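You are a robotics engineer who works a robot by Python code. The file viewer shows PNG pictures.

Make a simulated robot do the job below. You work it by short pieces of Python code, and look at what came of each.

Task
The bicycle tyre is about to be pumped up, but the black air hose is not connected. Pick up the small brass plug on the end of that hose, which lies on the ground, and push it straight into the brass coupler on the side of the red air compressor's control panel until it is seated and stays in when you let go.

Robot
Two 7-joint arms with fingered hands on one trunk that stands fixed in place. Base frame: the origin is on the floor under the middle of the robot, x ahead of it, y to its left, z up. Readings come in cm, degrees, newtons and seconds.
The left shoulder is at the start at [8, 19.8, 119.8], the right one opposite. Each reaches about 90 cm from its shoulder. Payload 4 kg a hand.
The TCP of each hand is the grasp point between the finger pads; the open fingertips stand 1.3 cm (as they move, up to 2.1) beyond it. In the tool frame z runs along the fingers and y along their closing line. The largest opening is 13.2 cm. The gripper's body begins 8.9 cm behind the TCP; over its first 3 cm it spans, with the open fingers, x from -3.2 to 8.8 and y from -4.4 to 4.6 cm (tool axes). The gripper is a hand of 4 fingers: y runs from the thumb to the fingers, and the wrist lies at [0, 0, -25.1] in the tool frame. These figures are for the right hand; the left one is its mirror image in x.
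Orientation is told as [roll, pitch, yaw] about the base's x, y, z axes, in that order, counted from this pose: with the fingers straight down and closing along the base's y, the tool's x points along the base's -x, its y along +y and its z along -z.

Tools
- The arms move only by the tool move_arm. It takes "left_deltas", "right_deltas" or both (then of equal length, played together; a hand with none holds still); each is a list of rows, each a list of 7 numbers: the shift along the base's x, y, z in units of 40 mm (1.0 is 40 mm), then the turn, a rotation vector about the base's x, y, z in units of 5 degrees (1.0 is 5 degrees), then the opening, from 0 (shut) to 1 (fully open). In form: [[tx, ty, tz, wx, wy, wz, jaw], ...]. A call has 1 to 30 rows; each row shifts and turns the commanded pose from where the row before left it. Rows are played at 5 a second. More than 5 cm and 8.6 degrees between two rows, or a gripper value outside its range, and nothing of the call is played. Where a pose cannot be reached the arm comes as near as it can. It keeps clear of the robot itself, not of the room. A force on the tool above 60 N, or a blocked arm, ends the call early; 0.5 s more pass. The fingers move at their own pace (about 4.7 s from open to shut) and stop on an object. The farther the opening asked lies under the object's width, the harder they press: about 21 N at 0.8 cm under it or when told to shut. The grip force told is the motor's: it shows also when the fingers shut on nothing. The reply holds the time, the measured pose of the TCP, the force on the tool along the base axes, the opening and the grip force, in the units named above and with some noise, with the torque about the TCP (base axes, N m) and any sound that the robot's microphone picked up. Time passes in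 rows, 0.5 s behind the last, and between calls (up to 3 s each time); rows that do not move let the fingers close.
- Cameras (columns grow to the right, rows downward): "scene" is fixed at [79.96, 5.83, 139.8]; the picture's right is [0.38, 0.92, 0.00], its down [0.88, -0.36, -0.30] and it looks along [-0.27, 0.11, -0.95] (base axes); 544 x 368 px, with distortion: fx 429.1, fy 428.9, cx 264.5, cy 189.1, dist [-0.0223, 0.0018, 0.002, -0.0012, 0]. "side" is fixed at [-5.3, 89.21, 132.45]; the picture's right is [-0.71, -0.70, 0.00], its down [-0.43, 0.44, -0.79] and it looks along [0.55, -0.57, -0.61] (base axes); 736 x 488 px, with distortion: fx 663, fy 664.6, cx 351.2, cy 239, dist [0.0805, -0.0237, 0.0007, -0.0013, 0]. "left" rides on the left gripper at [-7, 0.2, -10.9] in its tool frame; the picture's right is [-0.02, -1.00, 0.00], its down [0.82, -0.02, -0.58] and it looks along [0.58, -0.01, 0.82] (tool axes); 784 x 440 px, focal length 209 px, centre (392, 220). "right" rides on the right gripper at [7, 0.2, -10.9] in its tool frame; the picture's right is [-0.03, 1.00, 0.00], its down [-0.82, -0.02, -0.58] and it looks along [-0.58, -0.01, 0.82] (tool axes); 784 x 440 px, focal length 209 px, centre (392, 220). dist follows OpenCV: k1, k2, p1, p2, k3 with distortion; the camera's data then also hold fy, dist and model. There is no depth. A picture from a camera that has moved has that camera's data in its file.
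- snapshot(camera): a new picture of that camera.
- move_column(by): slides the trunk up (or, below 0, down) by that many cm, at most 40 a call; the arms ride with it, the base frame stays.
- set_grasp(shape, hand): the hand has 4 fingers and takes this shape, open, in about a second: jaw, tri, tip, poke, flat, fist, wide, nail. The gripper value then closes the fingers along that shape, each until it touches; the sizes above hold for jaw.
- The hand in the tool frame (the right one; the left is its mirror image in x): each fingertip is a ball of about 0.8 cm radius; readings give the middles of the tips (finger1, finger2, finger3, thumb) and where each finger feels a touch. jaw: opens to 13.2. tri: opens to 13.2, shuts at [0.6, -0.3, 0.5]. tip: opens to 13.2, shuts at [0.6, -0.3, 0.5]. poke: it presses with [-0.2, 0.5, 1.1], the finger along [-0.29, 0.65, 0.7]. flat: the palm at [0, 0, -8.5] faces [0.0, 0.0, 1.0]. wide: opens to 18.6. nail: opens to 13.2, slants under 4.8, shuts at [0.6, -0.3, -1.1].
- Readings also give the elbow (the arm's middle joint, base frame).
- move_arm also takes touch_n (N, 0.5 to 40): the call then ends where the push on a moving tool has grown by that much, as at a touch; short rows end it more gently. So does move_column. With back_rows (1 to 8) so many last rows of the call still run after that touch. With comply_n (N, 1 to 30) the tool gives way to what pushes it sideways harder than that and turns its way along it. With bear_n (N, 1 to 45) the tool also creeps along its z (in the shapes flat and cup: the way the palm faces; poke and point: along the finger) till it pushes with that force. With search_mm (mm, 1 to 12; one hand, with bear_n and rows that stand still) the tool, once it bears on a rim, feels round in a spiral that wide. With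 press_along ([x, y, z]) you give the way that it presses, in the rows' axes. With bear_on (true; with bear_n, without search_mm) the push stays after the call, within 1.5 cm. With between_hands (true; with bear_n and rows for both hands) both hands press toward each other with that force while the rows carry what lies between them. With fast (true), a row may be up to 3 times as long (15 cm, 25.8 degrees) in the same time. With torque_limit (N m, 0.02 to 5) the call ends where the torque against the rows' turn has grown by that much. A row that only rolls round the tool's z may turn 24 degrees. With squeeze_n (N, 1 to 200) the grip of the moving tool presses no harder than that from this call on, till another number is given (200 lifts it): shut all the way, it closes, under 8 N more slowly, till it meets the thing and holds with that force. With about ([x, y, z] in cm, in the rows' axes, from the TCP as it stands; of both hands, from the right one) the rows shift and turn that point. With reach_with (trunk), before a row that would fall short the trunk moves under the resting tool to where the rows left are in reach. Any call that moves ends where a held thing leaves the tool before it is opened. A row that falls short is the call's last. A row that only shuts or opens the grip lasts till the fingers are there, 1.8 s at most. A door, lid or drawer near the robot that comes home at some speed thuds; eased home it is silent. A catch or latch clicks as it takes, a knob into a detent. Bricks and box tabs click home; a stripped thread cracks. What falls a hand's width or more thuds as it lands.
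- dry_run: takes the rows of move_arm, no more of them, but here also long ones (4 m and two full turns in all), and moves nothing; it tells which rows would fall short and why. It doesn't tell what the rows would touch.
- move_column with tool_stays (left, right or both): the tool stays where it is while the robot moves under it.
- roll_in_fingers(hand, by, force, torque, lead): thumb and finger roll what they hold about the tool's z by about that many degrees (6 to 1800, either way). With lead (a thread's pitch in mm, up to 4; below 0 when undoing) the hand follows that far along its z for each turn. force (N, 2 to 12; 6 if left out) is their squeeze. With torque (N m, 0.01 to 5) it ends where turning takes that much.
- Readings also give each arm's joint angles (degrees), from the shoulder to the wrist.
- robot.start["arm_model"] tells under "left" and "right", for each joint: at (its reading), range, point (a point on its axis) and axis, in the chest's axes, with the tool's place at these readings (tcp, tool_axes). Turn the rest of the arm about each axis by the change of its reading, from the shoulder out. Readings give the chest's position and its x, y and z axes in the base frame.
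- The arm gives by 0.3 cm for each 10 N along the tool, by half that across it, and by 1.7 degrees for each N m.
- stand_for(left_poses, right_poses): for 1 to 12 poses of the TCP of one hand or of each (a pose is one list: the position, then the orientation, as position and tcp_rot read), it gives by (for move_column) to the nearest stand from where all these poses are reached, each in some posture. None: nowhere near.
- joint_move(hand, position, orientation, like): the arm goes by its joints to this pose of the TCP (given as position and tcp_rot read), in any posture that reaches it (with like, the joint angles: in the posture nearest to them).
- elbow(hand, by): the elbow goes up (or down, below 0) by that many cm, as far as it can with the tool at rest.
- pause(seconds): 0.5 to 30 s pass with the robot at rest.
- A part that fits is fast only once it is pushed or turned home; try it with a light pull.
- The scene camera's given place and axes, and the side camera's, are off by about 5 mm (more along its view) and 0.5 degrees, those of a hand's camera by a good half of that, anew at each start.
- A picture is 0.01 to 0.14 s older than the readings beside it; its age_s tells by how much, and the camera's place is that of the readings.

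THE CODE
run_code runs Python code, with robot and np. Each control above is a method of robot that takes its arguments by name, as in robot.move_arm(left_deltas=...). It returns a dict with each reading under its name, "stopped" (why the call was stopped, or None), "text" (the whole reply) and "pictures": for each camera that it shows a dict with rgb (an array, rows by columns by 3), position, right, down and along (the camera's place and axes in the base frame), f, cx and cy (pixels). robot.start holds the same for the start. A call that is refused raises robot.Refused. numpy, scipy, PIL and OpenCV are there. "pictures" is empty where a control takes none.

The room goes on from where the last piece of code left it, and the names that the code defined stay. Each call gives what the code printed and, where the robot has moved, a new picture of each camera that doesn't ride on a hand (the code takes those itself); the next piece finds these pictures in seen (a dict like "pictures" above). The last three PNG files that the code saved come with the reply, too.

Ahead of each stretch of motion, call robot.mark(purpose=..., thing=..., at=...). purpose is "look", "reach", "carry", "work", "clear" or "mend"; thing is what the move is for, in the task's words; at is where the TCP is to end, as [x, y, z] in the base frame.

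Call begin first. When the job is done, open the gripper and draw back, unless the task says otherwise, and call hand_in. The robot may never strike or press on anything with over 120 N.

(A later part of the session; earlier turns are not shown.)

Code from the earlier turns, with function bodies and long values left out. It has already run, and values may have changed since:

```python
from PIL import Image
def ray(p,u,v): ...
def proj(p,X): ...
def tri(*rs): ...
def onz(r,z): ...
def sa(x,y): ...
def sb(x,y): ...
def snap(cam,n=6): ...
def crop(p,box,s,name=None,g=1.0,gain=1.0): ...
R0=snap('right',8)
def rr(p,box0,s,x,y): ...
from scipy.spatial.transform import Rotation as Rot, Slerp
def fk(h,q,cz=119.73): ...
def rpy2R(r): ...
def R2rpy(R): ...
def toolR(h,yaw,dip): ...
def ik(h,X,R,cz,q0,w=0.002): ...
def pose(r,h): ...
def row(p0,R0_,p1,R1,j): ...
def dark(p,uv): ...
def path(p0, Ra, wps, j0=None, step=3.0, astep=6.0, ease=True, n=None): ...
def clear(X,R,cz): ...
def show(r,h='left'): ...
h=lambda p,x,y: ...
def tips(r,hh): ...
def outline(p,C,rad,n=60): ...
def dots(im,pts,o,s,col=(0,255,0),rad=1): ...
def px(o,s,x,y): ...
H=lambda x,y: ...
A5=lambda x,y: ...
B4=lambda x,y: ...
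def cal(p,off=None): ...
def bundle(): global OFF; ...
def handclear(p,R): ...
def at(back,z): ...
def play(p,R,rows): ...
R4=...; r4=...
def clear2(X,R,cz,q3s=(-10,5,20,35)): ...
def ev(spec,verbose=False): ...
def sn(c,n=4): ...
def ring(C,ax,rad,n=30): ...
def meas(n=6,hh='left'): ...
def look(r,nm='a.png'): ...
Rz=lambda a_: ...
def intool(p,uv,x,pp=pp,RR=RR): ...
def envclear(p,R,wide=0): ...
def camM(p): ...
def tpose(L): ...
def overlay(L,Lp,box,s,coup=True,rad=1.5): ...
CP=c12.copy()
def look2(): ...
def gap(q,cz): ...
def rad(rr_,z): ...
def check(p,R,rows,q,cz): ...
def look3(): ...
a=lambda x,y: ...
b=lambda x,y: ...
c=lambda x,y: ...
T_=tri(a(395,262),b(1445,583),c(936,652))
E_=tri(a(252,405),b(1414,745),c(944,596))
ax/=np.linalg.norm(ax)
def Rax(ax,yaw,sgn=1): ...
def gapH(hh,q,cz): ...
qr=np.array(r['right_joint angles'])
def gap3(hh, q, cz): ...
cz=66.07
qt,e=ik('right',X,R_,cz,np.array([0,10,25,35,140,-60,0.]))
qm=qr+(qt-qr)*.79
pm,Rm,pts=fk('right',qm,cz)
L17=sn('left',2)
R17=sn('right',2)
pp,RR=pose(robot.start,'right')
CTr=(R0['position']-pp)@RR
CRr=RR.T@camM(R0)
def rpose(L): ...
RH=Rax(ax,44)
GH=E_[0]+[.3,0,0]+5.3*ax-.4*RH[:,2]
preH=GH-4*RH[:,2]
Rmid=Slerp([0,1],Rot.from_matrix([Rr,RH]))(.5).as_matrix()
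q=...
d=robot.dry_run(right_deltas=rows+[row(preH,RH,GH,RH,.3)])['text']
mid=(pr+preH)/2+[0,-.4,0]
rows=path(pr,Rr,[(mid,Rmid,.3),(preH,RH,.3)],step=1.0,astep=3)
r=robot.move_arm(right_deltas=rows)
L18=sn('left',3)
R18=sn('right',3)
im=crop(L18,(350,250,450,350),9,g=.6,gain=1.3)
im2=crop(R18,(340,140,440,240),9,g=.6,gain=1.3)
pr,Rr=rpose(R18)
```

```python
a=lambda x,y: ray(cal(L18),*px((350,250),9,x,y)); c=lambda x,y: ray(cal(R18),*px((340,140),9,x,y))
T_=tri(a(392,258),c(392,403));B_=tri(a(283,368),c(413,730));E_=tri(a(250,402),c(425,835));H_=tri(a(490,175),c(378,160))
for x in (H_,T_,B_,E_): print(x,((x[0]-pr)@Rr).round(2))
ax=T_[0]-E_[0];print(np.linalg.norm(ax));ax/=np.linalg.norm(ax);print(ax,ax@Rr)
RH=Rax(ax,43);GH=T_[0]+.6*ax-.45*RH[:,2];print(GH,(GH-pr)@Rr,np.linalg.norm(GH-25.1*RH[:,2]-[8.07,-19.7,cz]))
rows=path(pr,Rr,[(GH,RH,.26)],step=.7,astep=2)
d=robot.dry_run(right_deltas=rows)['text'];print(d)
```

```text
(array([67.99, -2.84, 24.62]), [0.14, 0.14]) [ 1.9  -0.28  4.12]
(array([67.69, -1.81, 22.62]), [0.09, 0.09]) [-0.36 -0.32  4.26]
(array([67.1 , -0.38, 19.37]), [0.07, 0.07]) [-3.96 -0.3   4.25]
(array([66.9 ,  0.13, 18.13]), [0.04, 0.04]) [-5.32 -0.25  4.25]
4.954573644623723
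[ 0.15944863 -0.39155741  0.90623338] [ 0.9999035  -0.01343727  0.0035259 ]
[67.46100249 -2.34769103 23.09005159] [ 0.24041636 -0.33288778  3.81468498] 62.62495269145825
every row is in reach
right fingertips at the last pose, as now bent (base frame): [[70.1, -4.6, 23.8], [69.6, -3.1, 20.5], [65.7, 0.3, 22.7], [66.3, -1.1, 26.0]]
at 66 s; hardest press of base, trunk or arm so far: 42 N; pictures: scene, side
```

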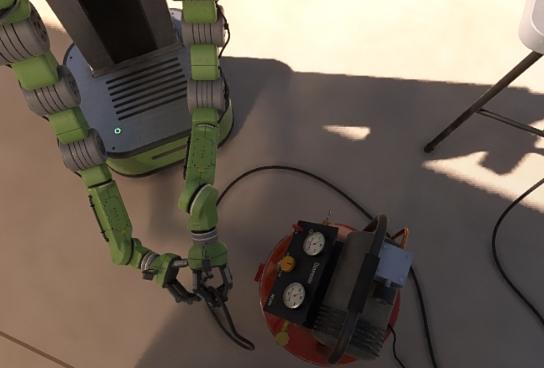

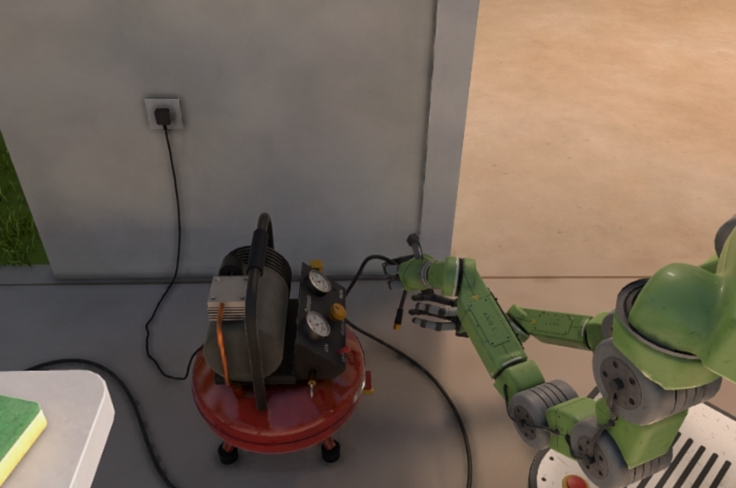

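```python
GH=T_[0]+.45*ax-.47*RH[:,2]
rows=path(pr,Rr,[(GH,RH,.24)],step=.7,astep=2)
r=robot.move_arm(right_deltas=rows);show(r,'right')
def look4(r):
    L=sn('left',3);R=sn('right',3)
    im=crop(L,(350,240,450,340),9,g=.6,gain=1.3);im2=crop(R,(335,155,445,275),7.5,g=.6,gain=1.3)
    pr,Rr=rpose(R)
    for C in pr+np.array(r['right_fingertips'])@Rr.T:
        dots(im,outline(cal(L),C,.75),(350,240),9);dots(im2,outline(cal(R),C,.75),(335,155),7.5)
    line=[pr+Rr@[x,0,.45] for x in np.arange(-5.4,2,.45)]
    dots(im,[proj(cal(L),X) for X in line],(350,240),9,(255,0,0),2);dots(im2,[proj(cal(R),X) for X in line],(335,155),7.5,(255,0,0),2)
    Image.fromarray(np.hstack([im,im2])).save('b.png');return L,R
L19,R19=look4(r)
```

```text
{'stopped': None, 'time_s': 68.2, 'position': [67.62, -2.58, 23.06], 'tcp_rot': [-112.3, 64.5, 112.8], 'contact_force': [-0.8, 0.6, -0.2], 'ft_torque': [0.02, 0.04, 0.01], 'width': 3.08, 'grasp_force': 0.1, 'shape': 'jaw', 'fingertips': [[1.83, 2.37, 0.47], [-1.72, 2.39, 0.55], [-1.84, -2.45, 0.51], [1.77, -2.34, 0.53]], 'joint angles': [-0.5, 20.2, 6.2, 34.7, 144.5, -65.9, -3.0], 'elbow': [24.52, -19.51, 36.8], "right joints allow a turn about the tool's z of": [180.0, -170.0], 'chest position': [0.18, -0.09, 66.11]}
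   right joints allow a turn about the tool's z of: [180.0, -170.0]
   trunk travel left (down, up): [-7.0, 77.0]
   hardest press of base, trunk or arm so far: 42 N
   stops so far: 2
at 68 s; hardest press of base, trunk or arm so far: 42 N; pictures: scene, side, b.png
```

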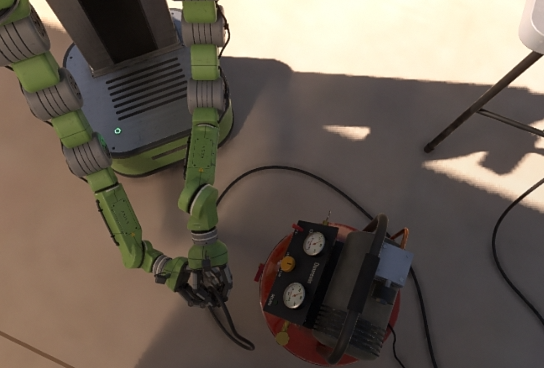

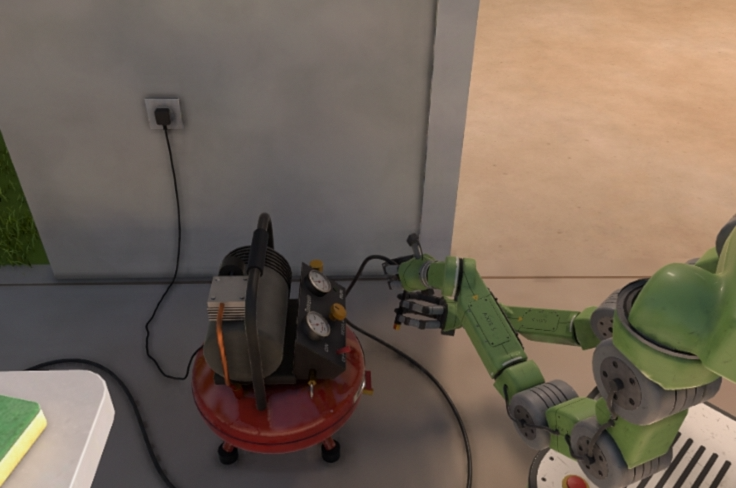

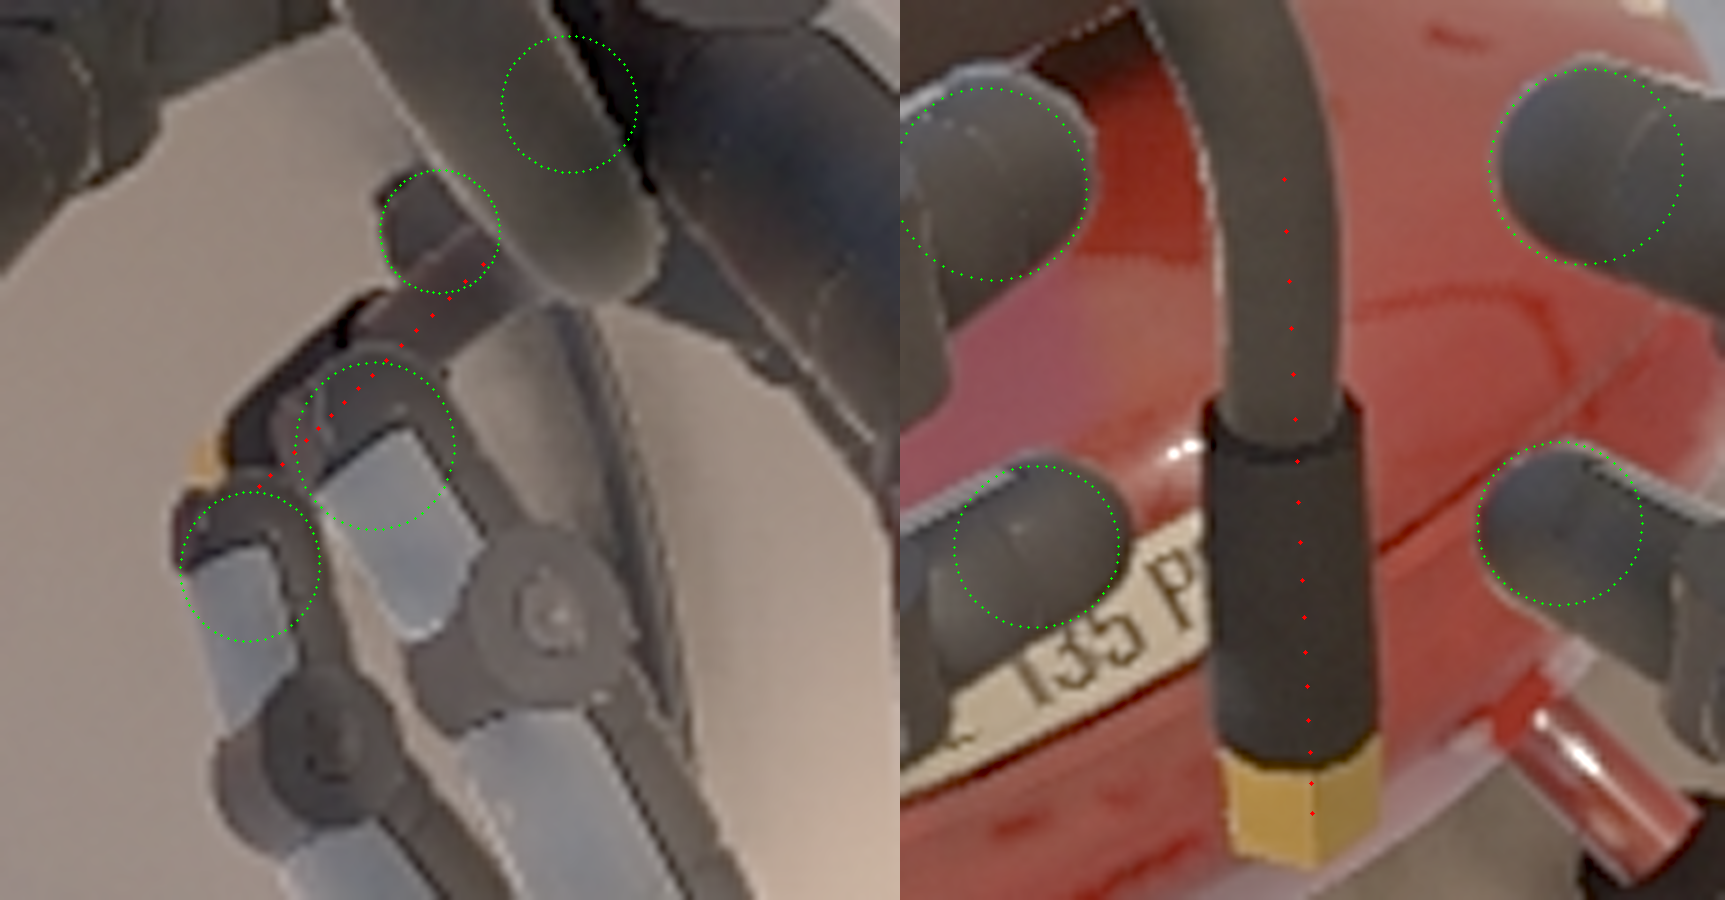

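```python
r=robot.move_arm(right_deltas=[[0,0,0,0,0,0,0]]*4);show(r,'right')
L20,R20=look4(r)
```

```text
{'stopped': None, 'time_s': 70.3, 'position': [67.57, -2.55, 23.07], 'tcp_rot': [-112.3, 64.7, 112.7], 'contact_force': [-1.3, 0.0, -0.3], 'mean force': [-0.2, 0.0, 0.11], 'ft_torque': [0.0, -0.03, 0.0], 'width': 0.48, 'grasp_force': 20.8, 'shape': 'jaw', 'fingertips': [[1.74, 1.4, 0.56], [-1.86, 1.35, 0.5], [-1.82, -1.07, 0.48], [1.94, -1.01, 0.56]], 'touch': [None, [-1.95, 0.92, 0.53], [-1.76, -0.73, 0.51], None], 'joint angles': [-0.5, 19.9, 6.3, 34.9, 144.4, -65.8, -3.0], 'elbow': [24.12, -19.48, 36.84], "right joints allow a turn about the tool's z of": [180.0, -170.0], 'chest position': [0.18, -0.09, 66.11]}
   right joints allow a turn about the tool's z of: [180.0, -170.0]
   trunk travel left (down, up): [-7.0, 77.0]
   hardest press of base, trunk or arm so far: 42 N
   stops so far: 2
at 70 s; hardest press of base, trunk or arm so far: 42 N; pictures: scene, side, b.png
```

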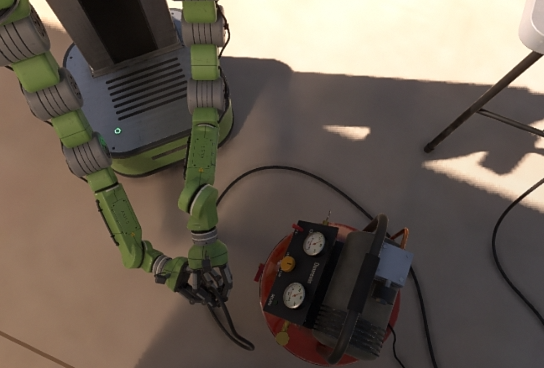

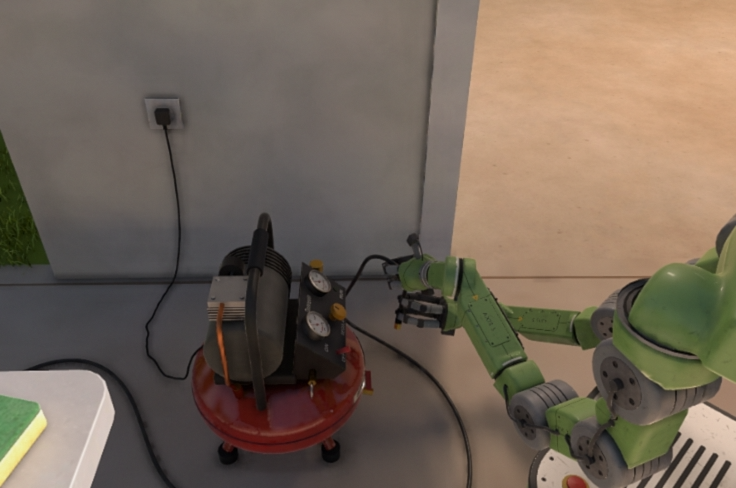

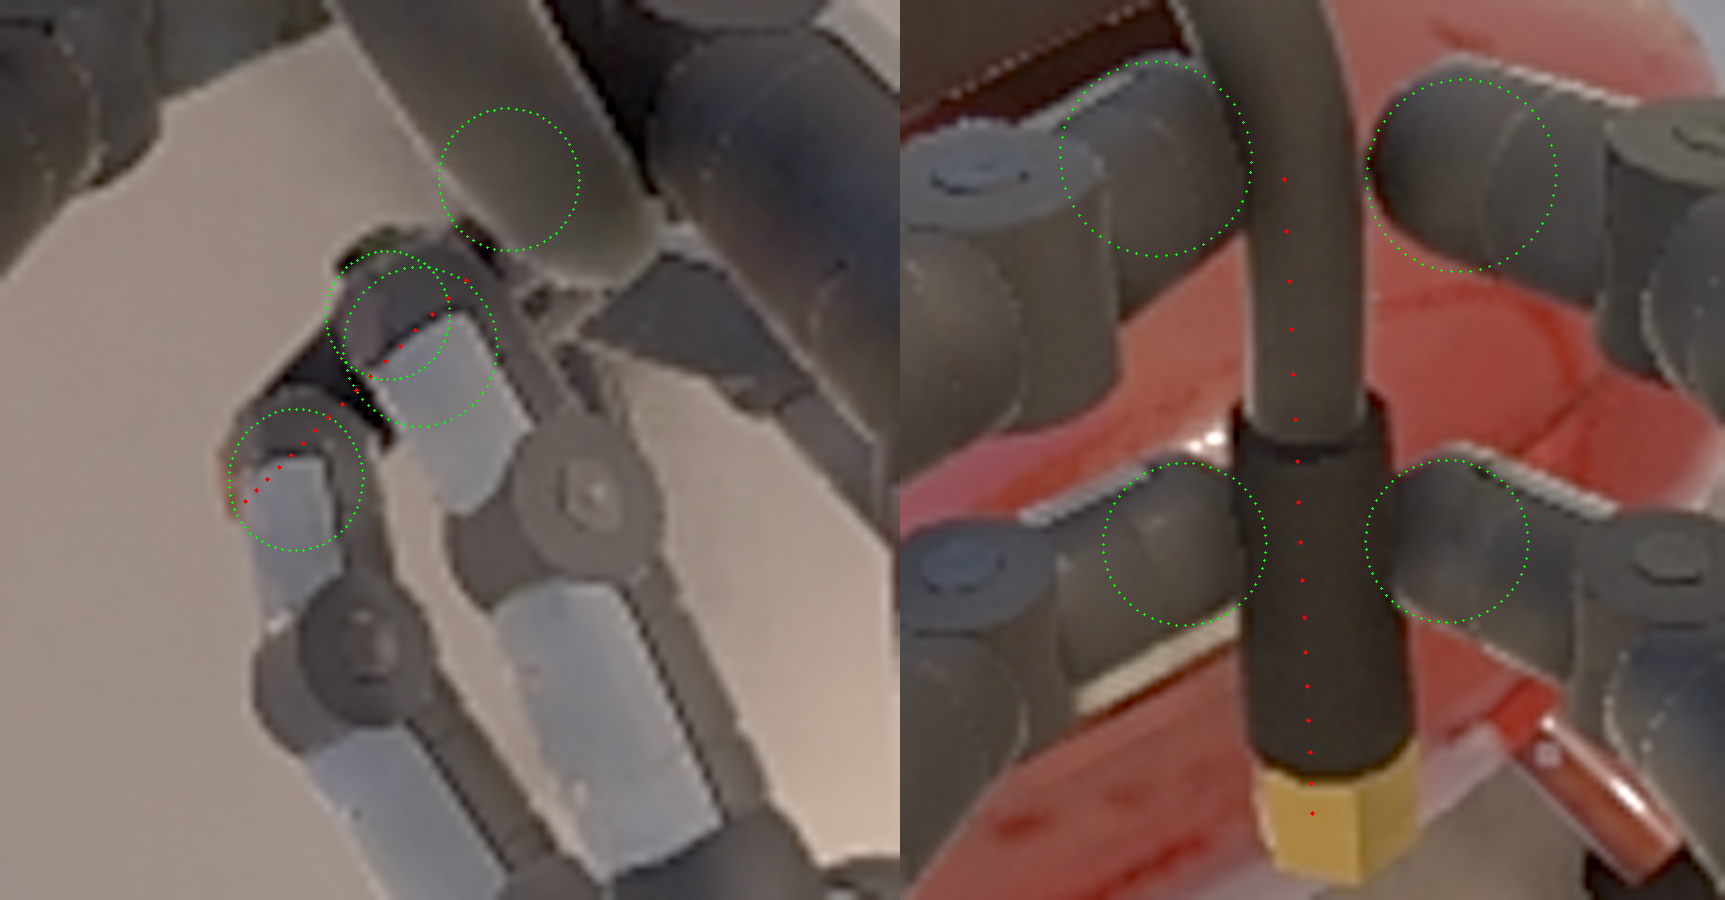

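```python
p1,Rb=tpose(L20)
RP=toolR('left',-8,32);PK=np.array([62.5,12.5,49.])
wps=[(p1-4.5*Rb[:,2]+[0,0,.8],Rb,.5),(PK,RP,.5)]
rows=[[0,0,0,0,0,0,.5]]+path(p1,Rb,wps,step=1.8,astep=3)
q=np.array(r['left_joint angles'])
for p,R_ in play(p1,Rb,rows): q,e=ik('left',p,R_,cz,q);print(p.round(1),q.round(0),gap3('left',q,cz),gap3('left',q,61))
d=robot.dry_run(left_deltas=rows)['text'];print(d)
```

```text
[70.6 -2.1 33. ] [-22.   3.  41.  65.   8. -61. 116.] 12.4 7.4
[70.  -2.1 33.5] [-22.   2.  42.  67.   8. -62. 117.] 12.3 7.3
[69.2 -2.  34. ] [-22.  -0.  43.  68.   8. -64. 117.] 12.2 7.2
[68.4 -1.8 34.7] [-23.  -2.  45.  70.   9. -66. 118.] 12.1 7.0
[67.4 -1.5 35.6] [-23.  -4.  46.  73.  10. -68. 118.] 12.0 7.0
[66.6 -1.1 36.6] [-23.  -6.  48.  75.  11. -70. 119.] 12.1 7.0
[65.9 -0.4 37.9] [-23.  -8.  50.  77.  11. -73. 120.] 12.2 7.1
[65.1  0.6 39.4] [-22.  -9.  52.  79.  13. -76. 121.] 12.4 7.3
[64.4  1.9 40.9] [-21. -11.  54.  81.  14. -80. 121.] 12.6 7.5
[63.8  3.4 42.4] [-19. -13.  57.  83.  16. -83. 121.] 12.8 7.8
[63.3  5.1 43.9] [-18. -14.  59.  85.  18. -86. 121.] 13.1 8.1
[62.9  6.8 45.2] [-16. -15.  61.  87.  21. -89. 121.] 13.4 8.4
[62.7  8.4 46.3] [-13. -16.  62.  87.  23. -91. 120.] 13.7 8.7
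[62.6  9.7 47.3] [-12. -16.  64.  88.  25. -93. 120.] 14.0 9.0
[62.5 10.8 48. ] [-10. -16.  65.  88.  27. -94. 119.] 14.3 9.2
[62.5 11.7 48.5] [ -9. -16.  66.  88.  28. -95. 119.] 14.5 9.4
[62.5 12.5 49. ] [ -7. -16.  66.  88.  30. -96. 119.] 14.7 9.6
every row is in reach
left fingertips at the last pose, as now bent (base frame): [[63.6, 13.0, 50.3], [61.7, 13.2, 47.3], [61.5, 12.2, 47.3], [63.4, 12.1, 50.3]]
at 70 s; hardest press of base, trunk or arm so far: 42 N; pictures: scene, side
```

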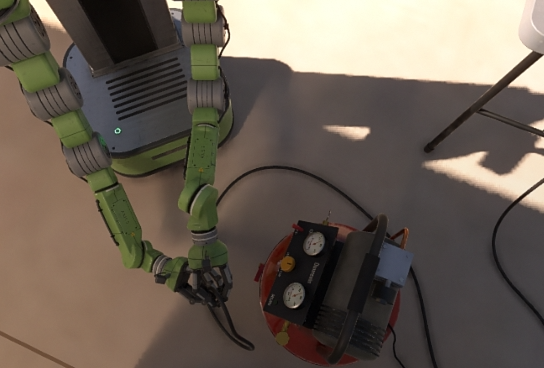

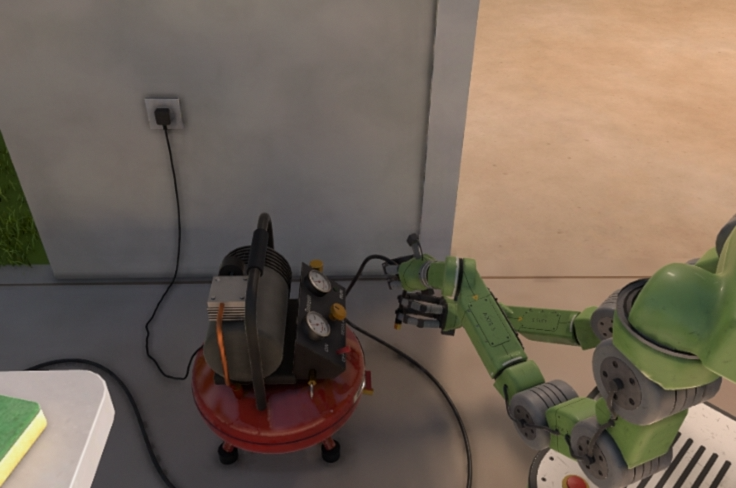

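```python
robot.mark(purpose='clear',thing='air hose',at=list(PK))
r=robot.move_arm(left_deltas=rows[:7]);show(r);show(r,'right')
L21=sn('left',2);R21=sn('right',2)
crop(L21,(0,0,784,440),2,'a.png',g=.7,gain=1.3);crop(R21,(0,0,784,440),2,'b.png',g=.7,gain=1.3)
```

```text
{'stopped': None, 'time_s': 73.0, 'position': [65.7, -0.36, 37.96], 'tcp_rot': [0.1, -57.9, -13.2], 'contact_force': [1.0, 0.5, -0.5], 'ft_torque': [0.02, 0.02, -0.02], 'width': 6.59, 'grasp_force': 0.0, 'shape': 'jaw', 'fingertips': [[-1.72, 4.1, 0.54], [1.79, 4.08, 0.45], [1.84, -4.08, 0.53], [-1.81, -4.13, 0.5]], 'joint angles': [-22.5, -8.4, 50.6, 77.4, 11.3, -73.0, 119.5], 'elbow': [18.95, 15.32, 39.63], "left joints allow a turn about the tool's z of": [290.0, -50.0], 'chest position': [0.16, -0.09, 66.11]}
   left joints allow a turn about the tool's z of: [290.0, -50.0]
   trunk travel left (down, up): [-7.0, 77.0]
   hardest press of base, trunk or arm so far: 42 N
   stops so far: 2
{'stopped': None, 'time_s': 73.0, 'position': [67.51, -2.53, 22.83], 'tcp_rot': [-112.1, 64.6, 112.9], 'contact_force': [-0.4, 0.5, -0.1], 'ft_torque': [-0.01, -0.01, 0.02], 'width': 0.47, 'grasp_force': 21.0, 'shape': 'jaw', 'fingertips': [[1.74, 1.4, 0.56], [-1.86, 1.35, 0.5], [-1.82, -1.07, 0.48], [1.94, -1.01, 0.56]], 'touch': [None, [-1.88, 0.89, 0.51], [-1.86, -0.65, 0.48], None], 'joint angles': [-0.5, 20.0, 6.3, 34.8, 144.4, -65.9, -2.9], 'elbow': [24.12, -19.48, 36.84], 'chest position': [0.16, -0.09, 66.11]}
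   left joints allow a turn about the tool's z of: [290.0, -50.0]
   trunk travel left (down, up): [-7.0, 77.0]
   hardest press of base, trunk or arm so far: 42 N
   stops so far: 2
at 73 s; hardest press of base, trunk or arm so far: 42 N; pictures: scene, side, a.png, b.png
```

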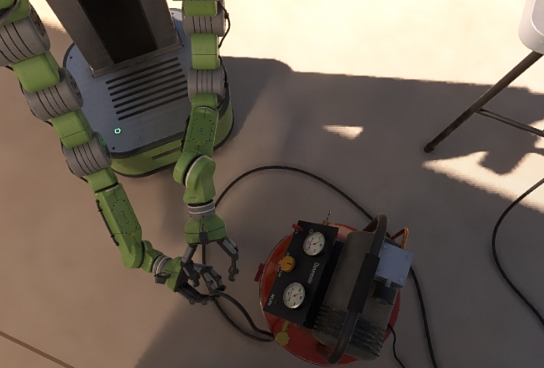

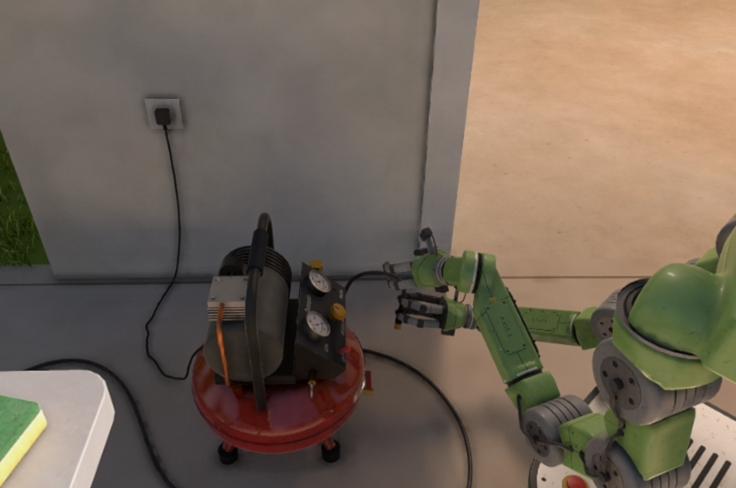

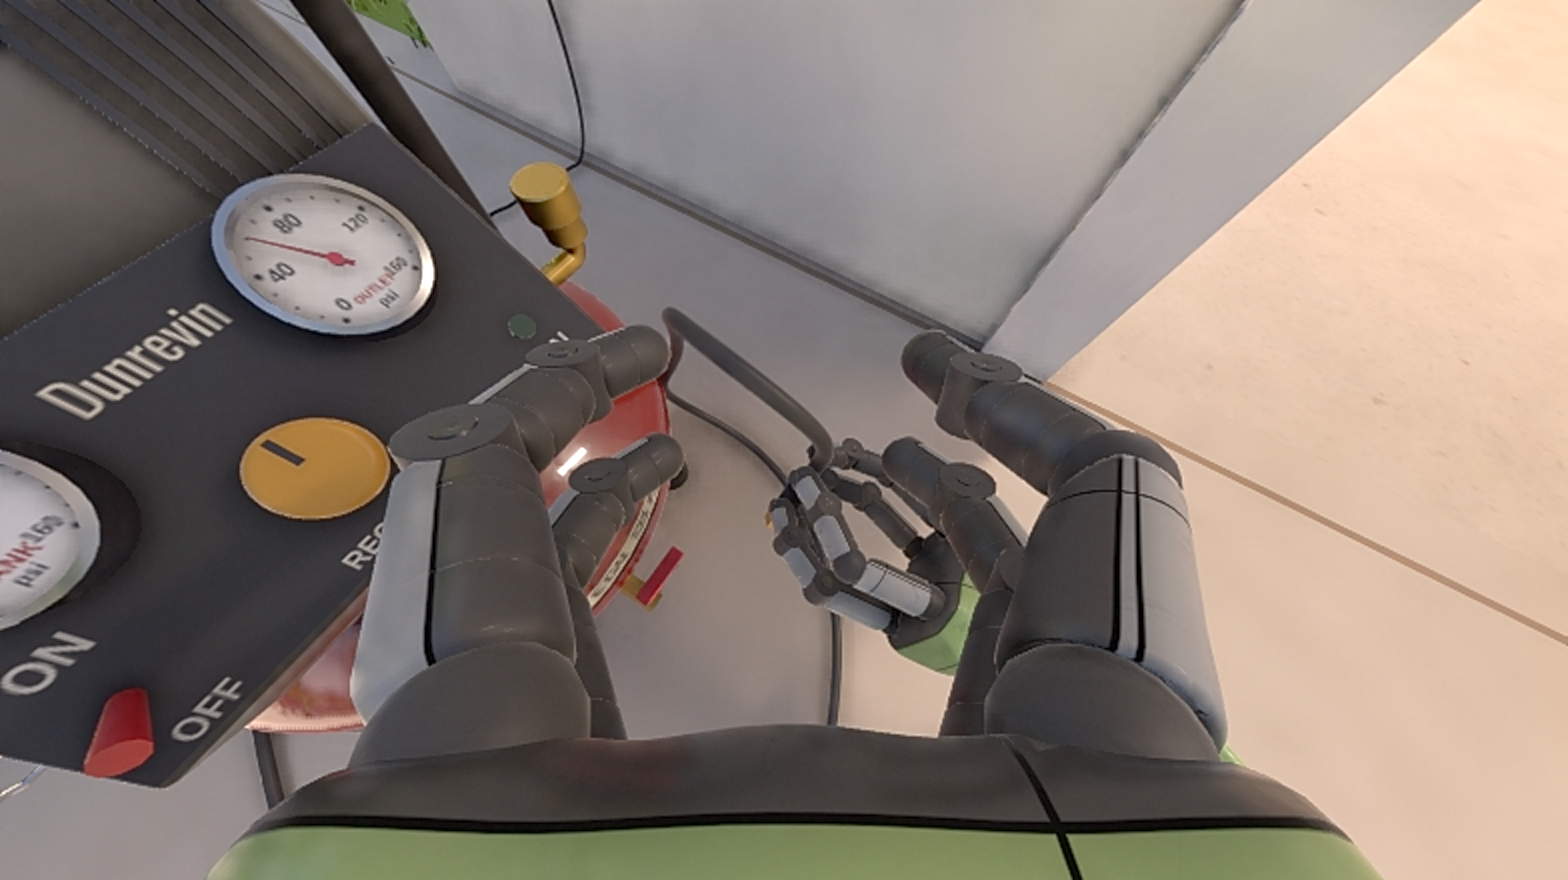

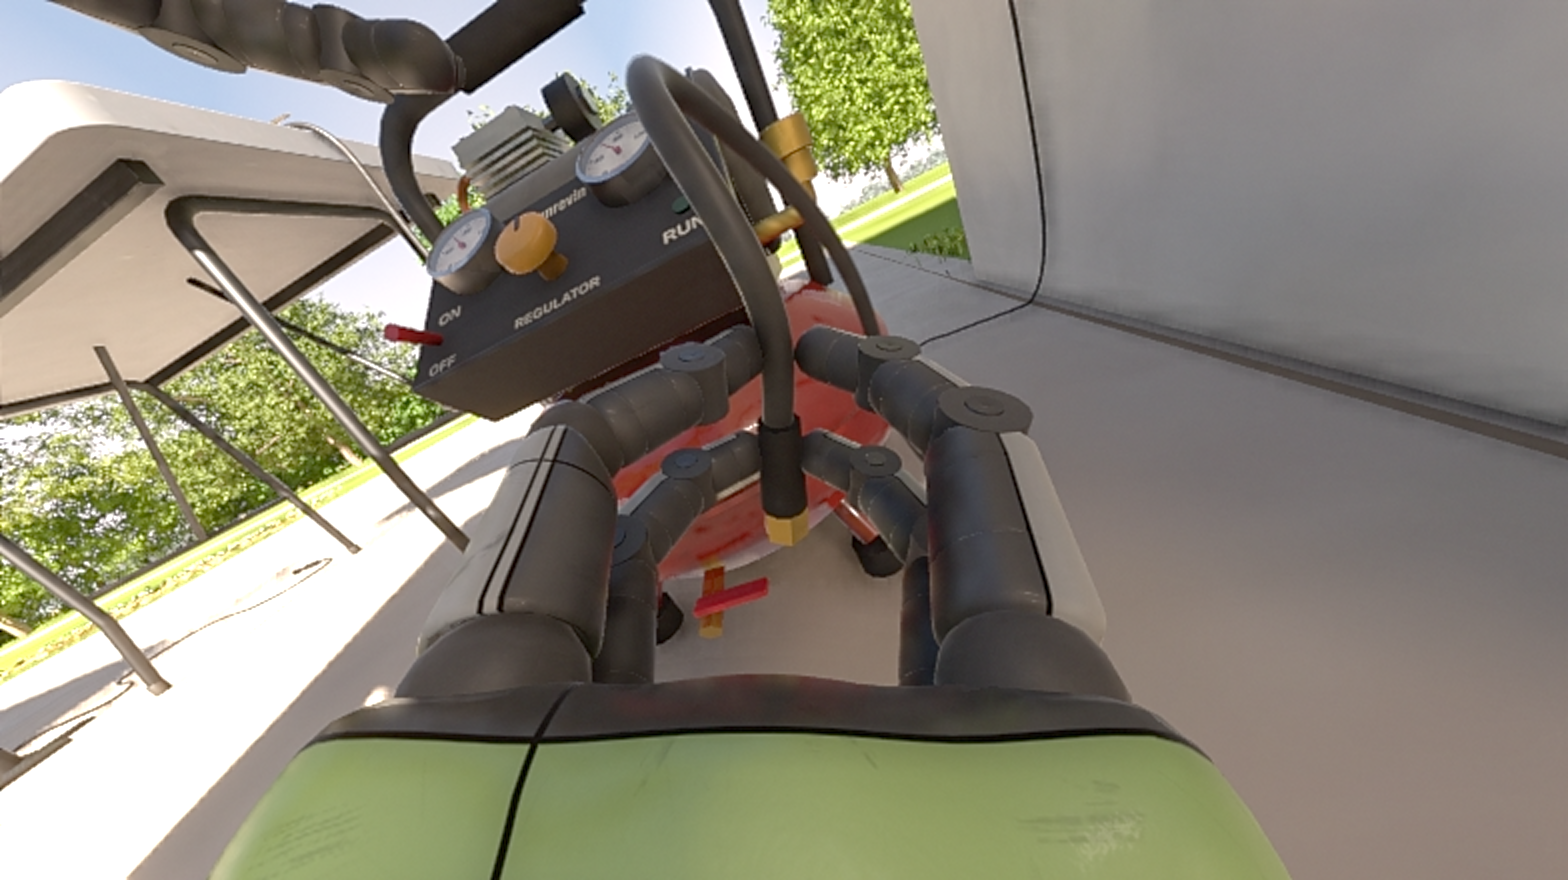

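```python
pr,Rr=rpose(R21)
RU=Rax(np.array([0,0,1.]),35);ENDR=np.array([-5.4,.25,.3])
HV=CP+[0,0,7.5]-RU@ENDR
sl=Slerp([0,1],Rot.from_matrix([Rr,RU]))
wps=[([71.5,-4,32],sl(.35).as_matrix(),0),([79,-1,42.5],sl(.8).as_matrix(),0),(HV,RU,0)]
rr_=path(pr,Rr,wps,step=1.5,astep=3);lr=rows[7:]+[[0,0,0,0,0,0,.5]]*(len(rr_)-len(rows[7:]))
q=np.array(r['right_joint angles'])
for p,R_ in play(pr,Rr,rr_): q,e=ik('right',p,R_,cz,q);print(p.round(1),q.round(0),round(e,2),gap3('right',q,cz),np.linalg.norm(p-25.1*R_[:,2]-[8.07,-19.7,cz]).round(1))
d=robot.dry_run(left_deltas=lr,right_deltas=rr_)['text'];print(len(rr_),d)
```

```text
[67.6 -2.4 23.5] [ -0.  18.   8.  36. 143. -65.  -2.] 0.0 9.5 62.4
[67.8 -2.6 24. ] [ -0.  17.   9.  38. 141. -63.  -1.] 0.0 9.4 62.0
[68.1 -2.8 24.7] [  0.  16.  11.  40. 139. -62.  -0.] 0.0 9.3 61.5
[68.3 -3.  25.4] [  0.  14.  12.  41. 138. -61.   1.] 0.0 9.3 61.1
[68.7 -3.3 26.2] [  0.  13.  14.  43. 135. -59.   2.] 0.0 9.2 60.6
[69.1 -3.5 27.1] [  1.  12.  16.  44. 133. -58.   4.] 0.0 9.3 60.0
[69.6 -3.7 28.2] [  1.  11.  18.  46. 130. -56.   5.] 0.0 9.4 59.4
[70.1 -3.8 29.4] [  1.  10.  20.  47. 127. -54.   7.] 0.0 9.6 58.8
[70.8 -4.  30.7] [  1.   9.  22.  48. 124. -53.   9.] 0.0 9.8 58.2
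[71.6 -4.  32.1] [  1.   9.  24.  49. 120. -51.  11.] 0.0 10.2 57.6
[72.4 -3.9 33.7] [  0.   9.  27.  49. 117. -49.  13.] 0.0 10.7 57.0
[73.5 -3.7 35.4] [  0.   9.  29.  49. 113. -47.  15.] 0.0 11.3 56.6
[74.6 -3.3 37.1] [ -1.  10.  31.  49. 108. -45.  17.] 0.0 12.2 56.2
[75.8 -2.8 38.8] [ -1.  11.  33.  48. 104. -43.  19.] 0.0 13.2 56.0
[77.  -2.3 40.4] [ -2.  13.  34.  46. 100. -41.  21.] 0.0 14.2 56.0
[78.1 -1.6 41.6] [ -3.  15.  35.  45.  97. -40.  22.] 0.0 15.3 56.2
[79.  -1.  42.5] [ -4.  17.  36.  43.  94. -38.  22.] 0.0 16.3 56.5
[79.9 -0.1 43.2] [ -5.  19.  35.  41.  93. -37.  22.] 0.0 17.2 57.0
[80.7  0.9 43.8] [ -6.  21.  34.  40.  92. -35.  22.] 0.0 18.1 57.4
[81.5  2.  44.4] [ -7.  24.  34.  38.  91. -34.  21.] 0.0 18.9 57.9
[82.1  3.2 44.8] [ -9.  26.  32.  37.  90. -32.  20.] 0.0 19.8 58.4
[82.6  4.3 45.1] [-10.  28.  31.  35.  89. -30.  19.] 0.0 20.5 58.9
[83.1  5.3 45.3] [-11.  30.  30.  34.  89. -29.  18.] 0.0 21.2 59.4
[83.5  6.3 45.5] [-12.  32.  28.  33.  89. -28.  17.] 0.0 21.8 59.8
[83.8  7.1 45.6] [-13.  34.  27.  33.  89. -27.  16.] 0.0 22.3 60.2
[84.1  7.9 45.7] [-13.  36.  25.  32.  89. -26.  15.] 0.0 22.8 60.6
[84.4  8.6 45.7] [-14.  38.  23.  31.  90. -25.  13.] 0.0 23.2 61.0
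[84.6  9.2 45.7] [-15.  40.  21.  31.  90. -24.  12.] 0.0 23.6 61.3
28 every row is in reach
left fingertips at the last pose, as now bent (base frame): [[64.1, 16.5, 50.3], [62.3, 16.7, 47.2], [61.1, 8.6, 47.2], [63.0, 8.3, 50.3]]
right fingertips at the last pose, as now bent (base frame): [[86.0, 8.2, 47.6], [85.9, 8.2, 44.0], [84.5, 10.2, 44.0], [84.6, 10.2, 47.7]]
at 73 s; hardest press of base, trunk or arm so far: 42 N; pictures: scene, side
```

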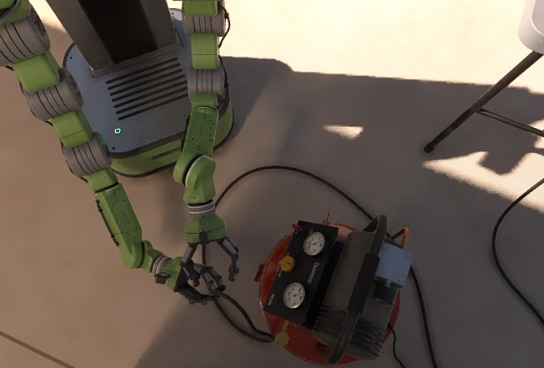

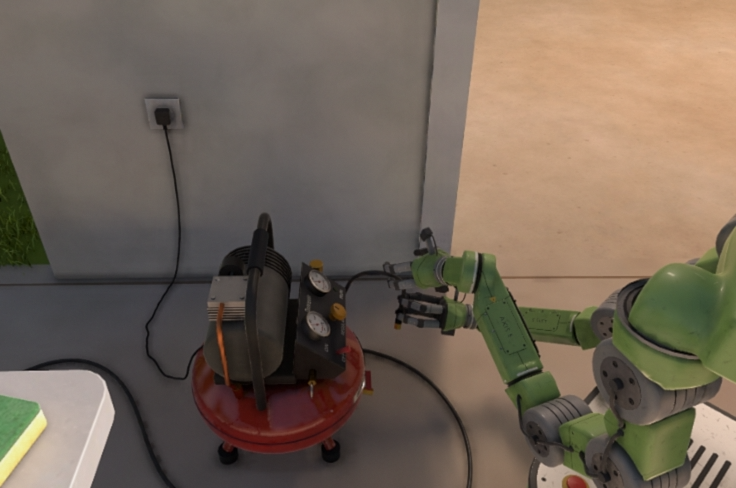

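```python
robot.mark(purpose='carry',thing='brass plug to the coupler',at=list(HV-[0,0,5]))
r=robot.move_arm(left_deltas=lr,right_deltas=rr_);show(r,'right');show(r)
print(gap3('left',np.array(r['left_joint angles']),61))
L22=sn('left',3);R22=sn('right',3);D22=sn('side',3);r22=r
crop(L22,(0,0,784,440),2,'a.png',g=.7,gain=1.3);crop(R22,(0,0,784,440),2,'b.png',g=.7,gain=1.3)
```

```text
{'stopped': None, 'time_s': 79.4, 'position': [84.65, 9.14, 45.87], 'tcp_rot': [-76.9, 89.8, 138.3], 'contact_force': [-0.6, 0.6, -1.2], 'ft_torque': [0.0, 0.01, 0.04], 'width': 0.48, 'grasp_force': 21.0, 'shape': 'jaw', 'fingertips': [[1.74, 1.4, 0.56], [-1.86, 1.35, 0.5], [-1.82, -1.07, 0.48], [1.91, -0.92, 0.61]], 'touch': [None, [-1.87, 0.88, 0.53], [-1.74, -0.63, 0.54], None], 'joint angles': [-14.4, 39.9, 20.3, 32.2, 90.1, -24.1, 12.7], 'elbow': [34.42, -13.14, 48.48], "right joints allow a turn about the tool's z of": [190.0, -200.0], 'chest position': [0.18, 0.03, 66.44]}
   left joints allow a turn about the tool's z of: [290.0, -50.0]
   right joints allow a turn about the tool's z of: [190.0, -200.0]
   trunk travel left (down, up): [-7.0, 77.0]
   hardest press of base, trunk or arm so far: 42 N
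   stops so far: 2
{'stopped': None, 'time_s': 79.4, 'position': [62.37, 12.65, 49.04], 'tcp_rot': [0.2, -58.0, -8.6], 'contact_force': [0.4, 0.4, 0.7], 'ft_torque': [0.02, -0.01, 0.0], 'width': 6.59, 'grasp_force': 0.1, 'shape': 'jaw', 'fingertips': [[-1.72, 4.1, 0.54], [1.79, 4.08, 0.45], [1.84, -4.08, 0.53], [-1.81, -4.13, 0.5]], 'joint angles': [-7.0, -16.7, 66.0, 88.8, 29.9, -95.7, 117.9], 'elbow': [18.0, 18.44, 42.2], "left joints allow a turn about the tool's z of": [290.0, -50.0], 'chest position': [0.18, 0.03, 66.44]}
   left joints allow a turn about the tool's z of: [290.0, -50.0]
   right joints allow a turn about the tool's z of: [190.0, -200.0]
   trunk travel left (down, up): [-7.0, 77.0]
   hardest press of base, trunk or arm so far: 42 N
   stops so far: 2
9.4
at 79 s; hardest press of base, trunk or arm so far: 42 N; pictures: scene, side, a.png, b.png
```

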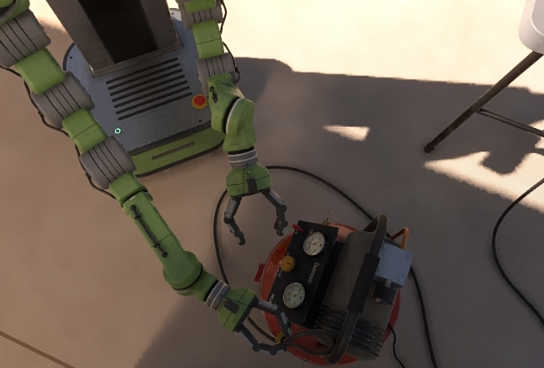

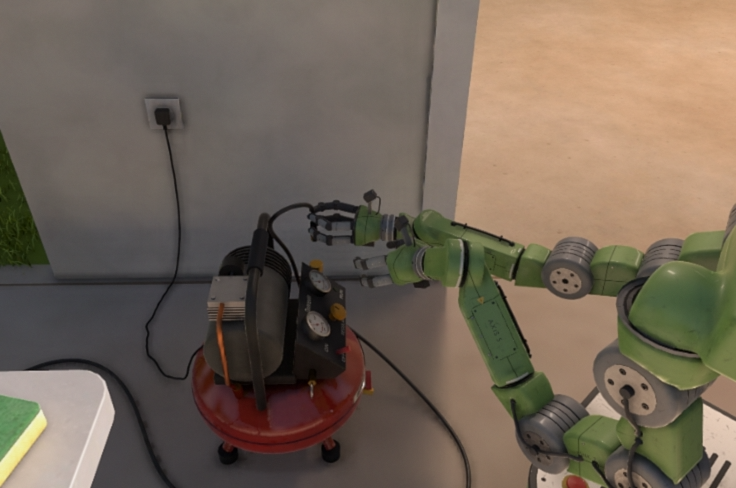

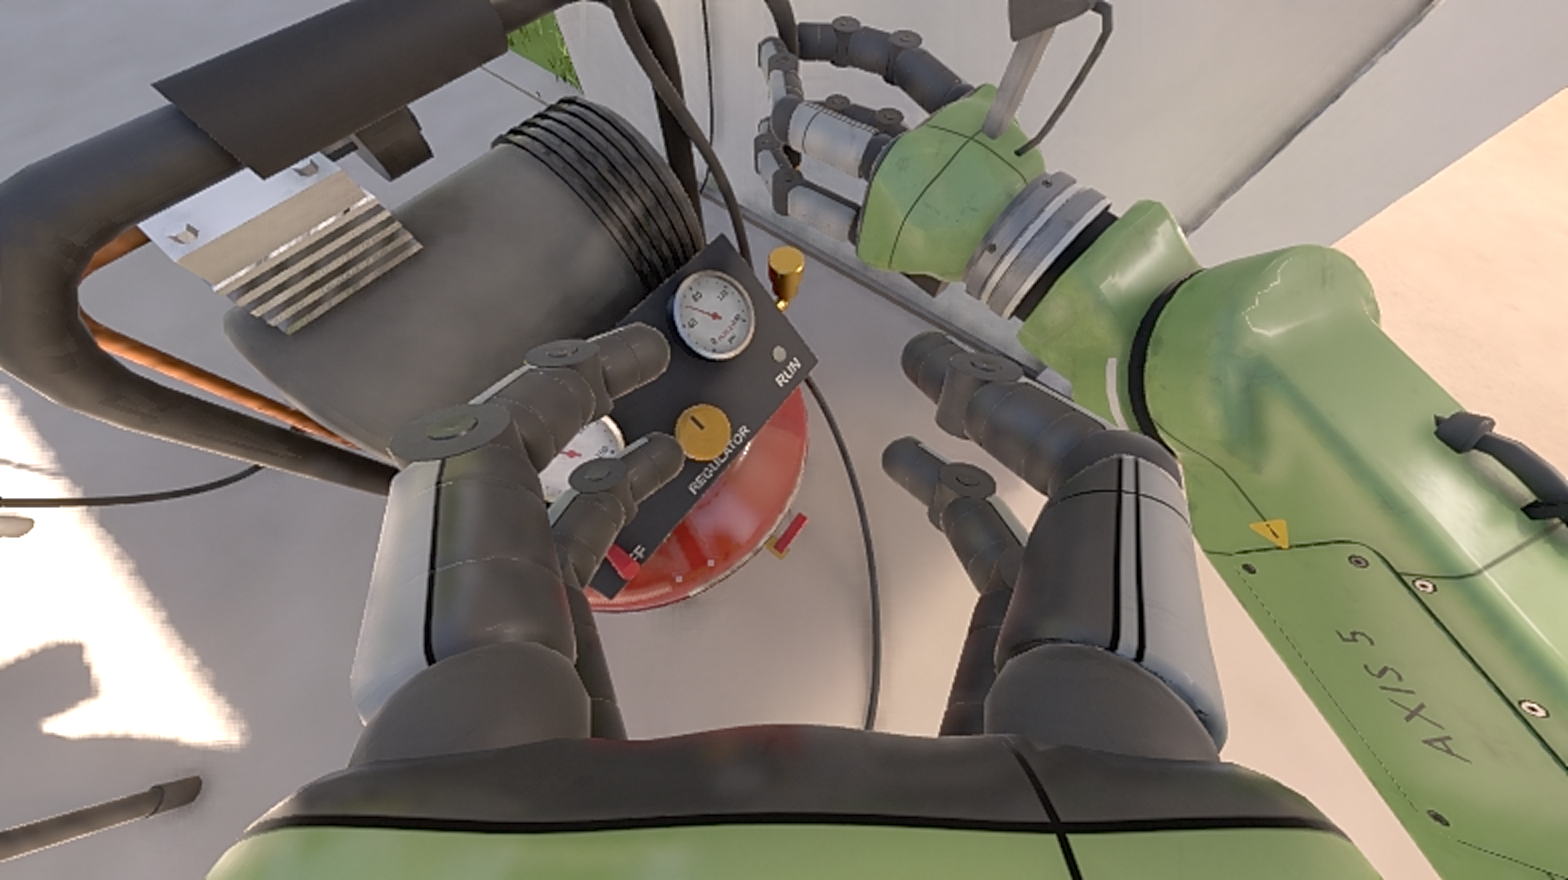

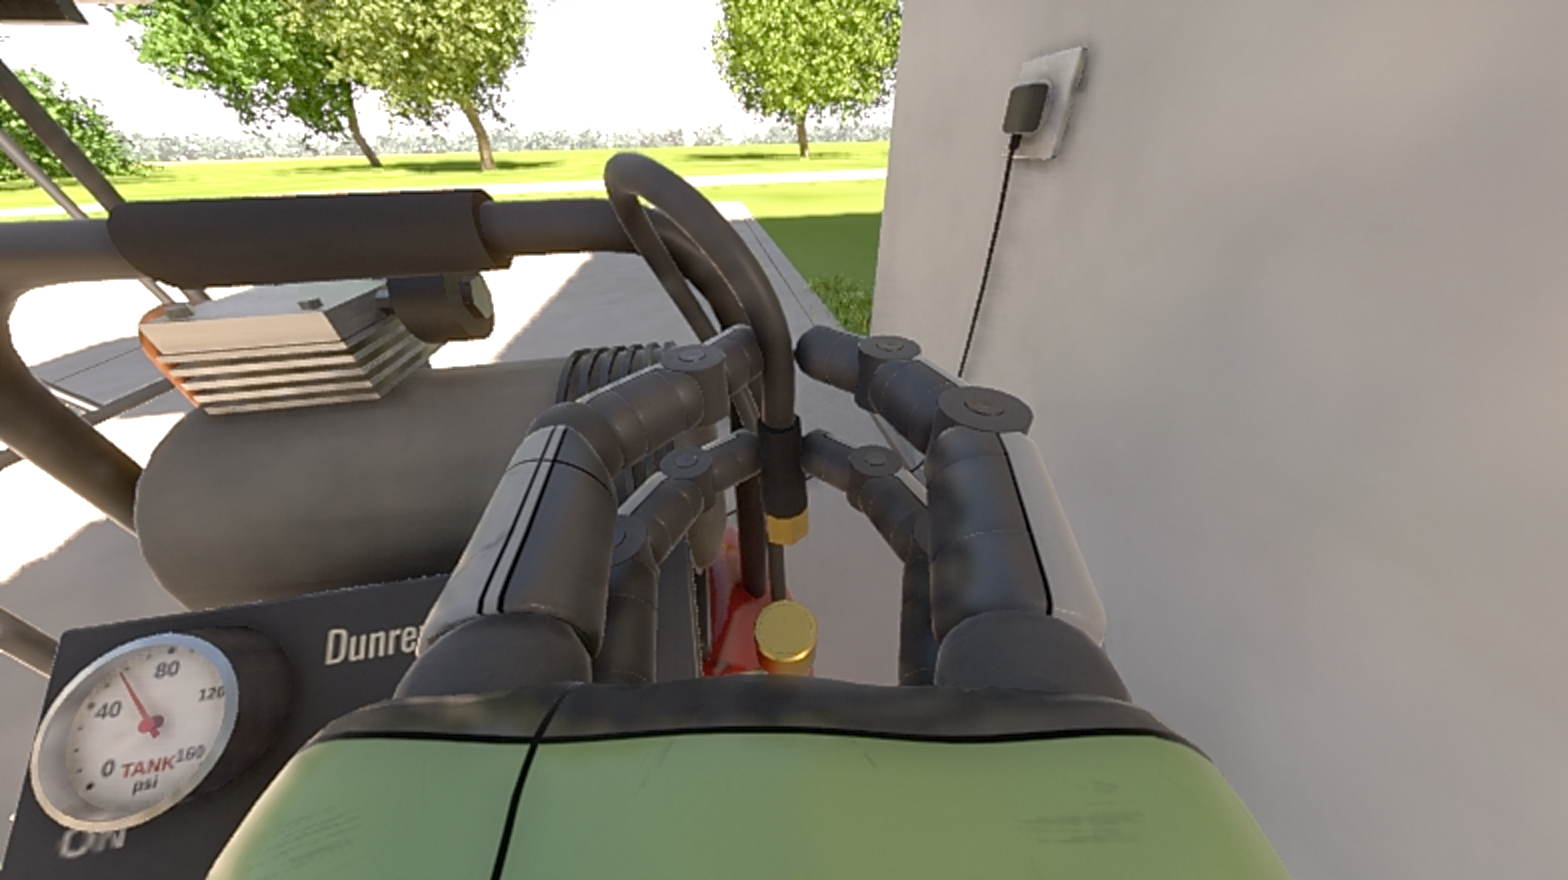

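```python
r=robot.move_column(by=-5);show(r,'right')
L23=sn('left',4);R23=sn('right',4);D23=sn('side',6);r23=r
BOX=(362,195,422,345)
Image.fromarray(np.hstack([crop(R22,BOX,7,g=.6,gain=1.3),crop(R23,BOX,7,g=.6,gain=1.3),crop(R23,(367,235,417,310),14,g=.6,gain=1.3)])).save('a.png')
c=proj(cal(L23),CP+[0,0,3]).astype(int);print(c)
Image.fromarray(np.hstack([crop(L23,(c[0]-25,c[1]-30,c[0]+25,c[1]+25),16,g=.6,gain=1.3),crop(D23,(292,222,342,277),16,g=.6,gain=1.3)])).save('b.png')
```

```text
{'stopped': None, 'time_s': 80.7, 'position': [84.73, 9.07, 41.06], 'tcp_rot': [-93.9, 89.7, 121.2], 'contact_force': [0.6, -0.2, -0.6], 'ft_torque': [-0.01, 0.02, 0.02], 'width': 0.48, 'grasp_force': 21.1, 'shape': 'jaw', 'fingertips': [[1.74, 1.4, 0.56], [-1.86, 1.35, 0.5], [-1.82, -1.07, 0.48], [1.91, -0.92, 0.61]], 'touch': [None, [-1.87, 0.88, 0.54], [-1.75, -0.7, 0.46], None], 'joint angles': [-14.4, 39.9, 21.4, 31.0, 90.7, -24.1, 12.0], 'elbow': [34.24, -13.18, 43.39], 'chest position': [0.22, -0.0, 61.43]}
   trunk travel left (down, up): [-2.0, 82.0]
   hardest press of base, trunk or arm so far: 42 N
   stops so far: 2
[392  86]
at 81 s; hardest press of base, trunk or arm so far: 42 N; pictures: scene, side, a.png, b.png
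```

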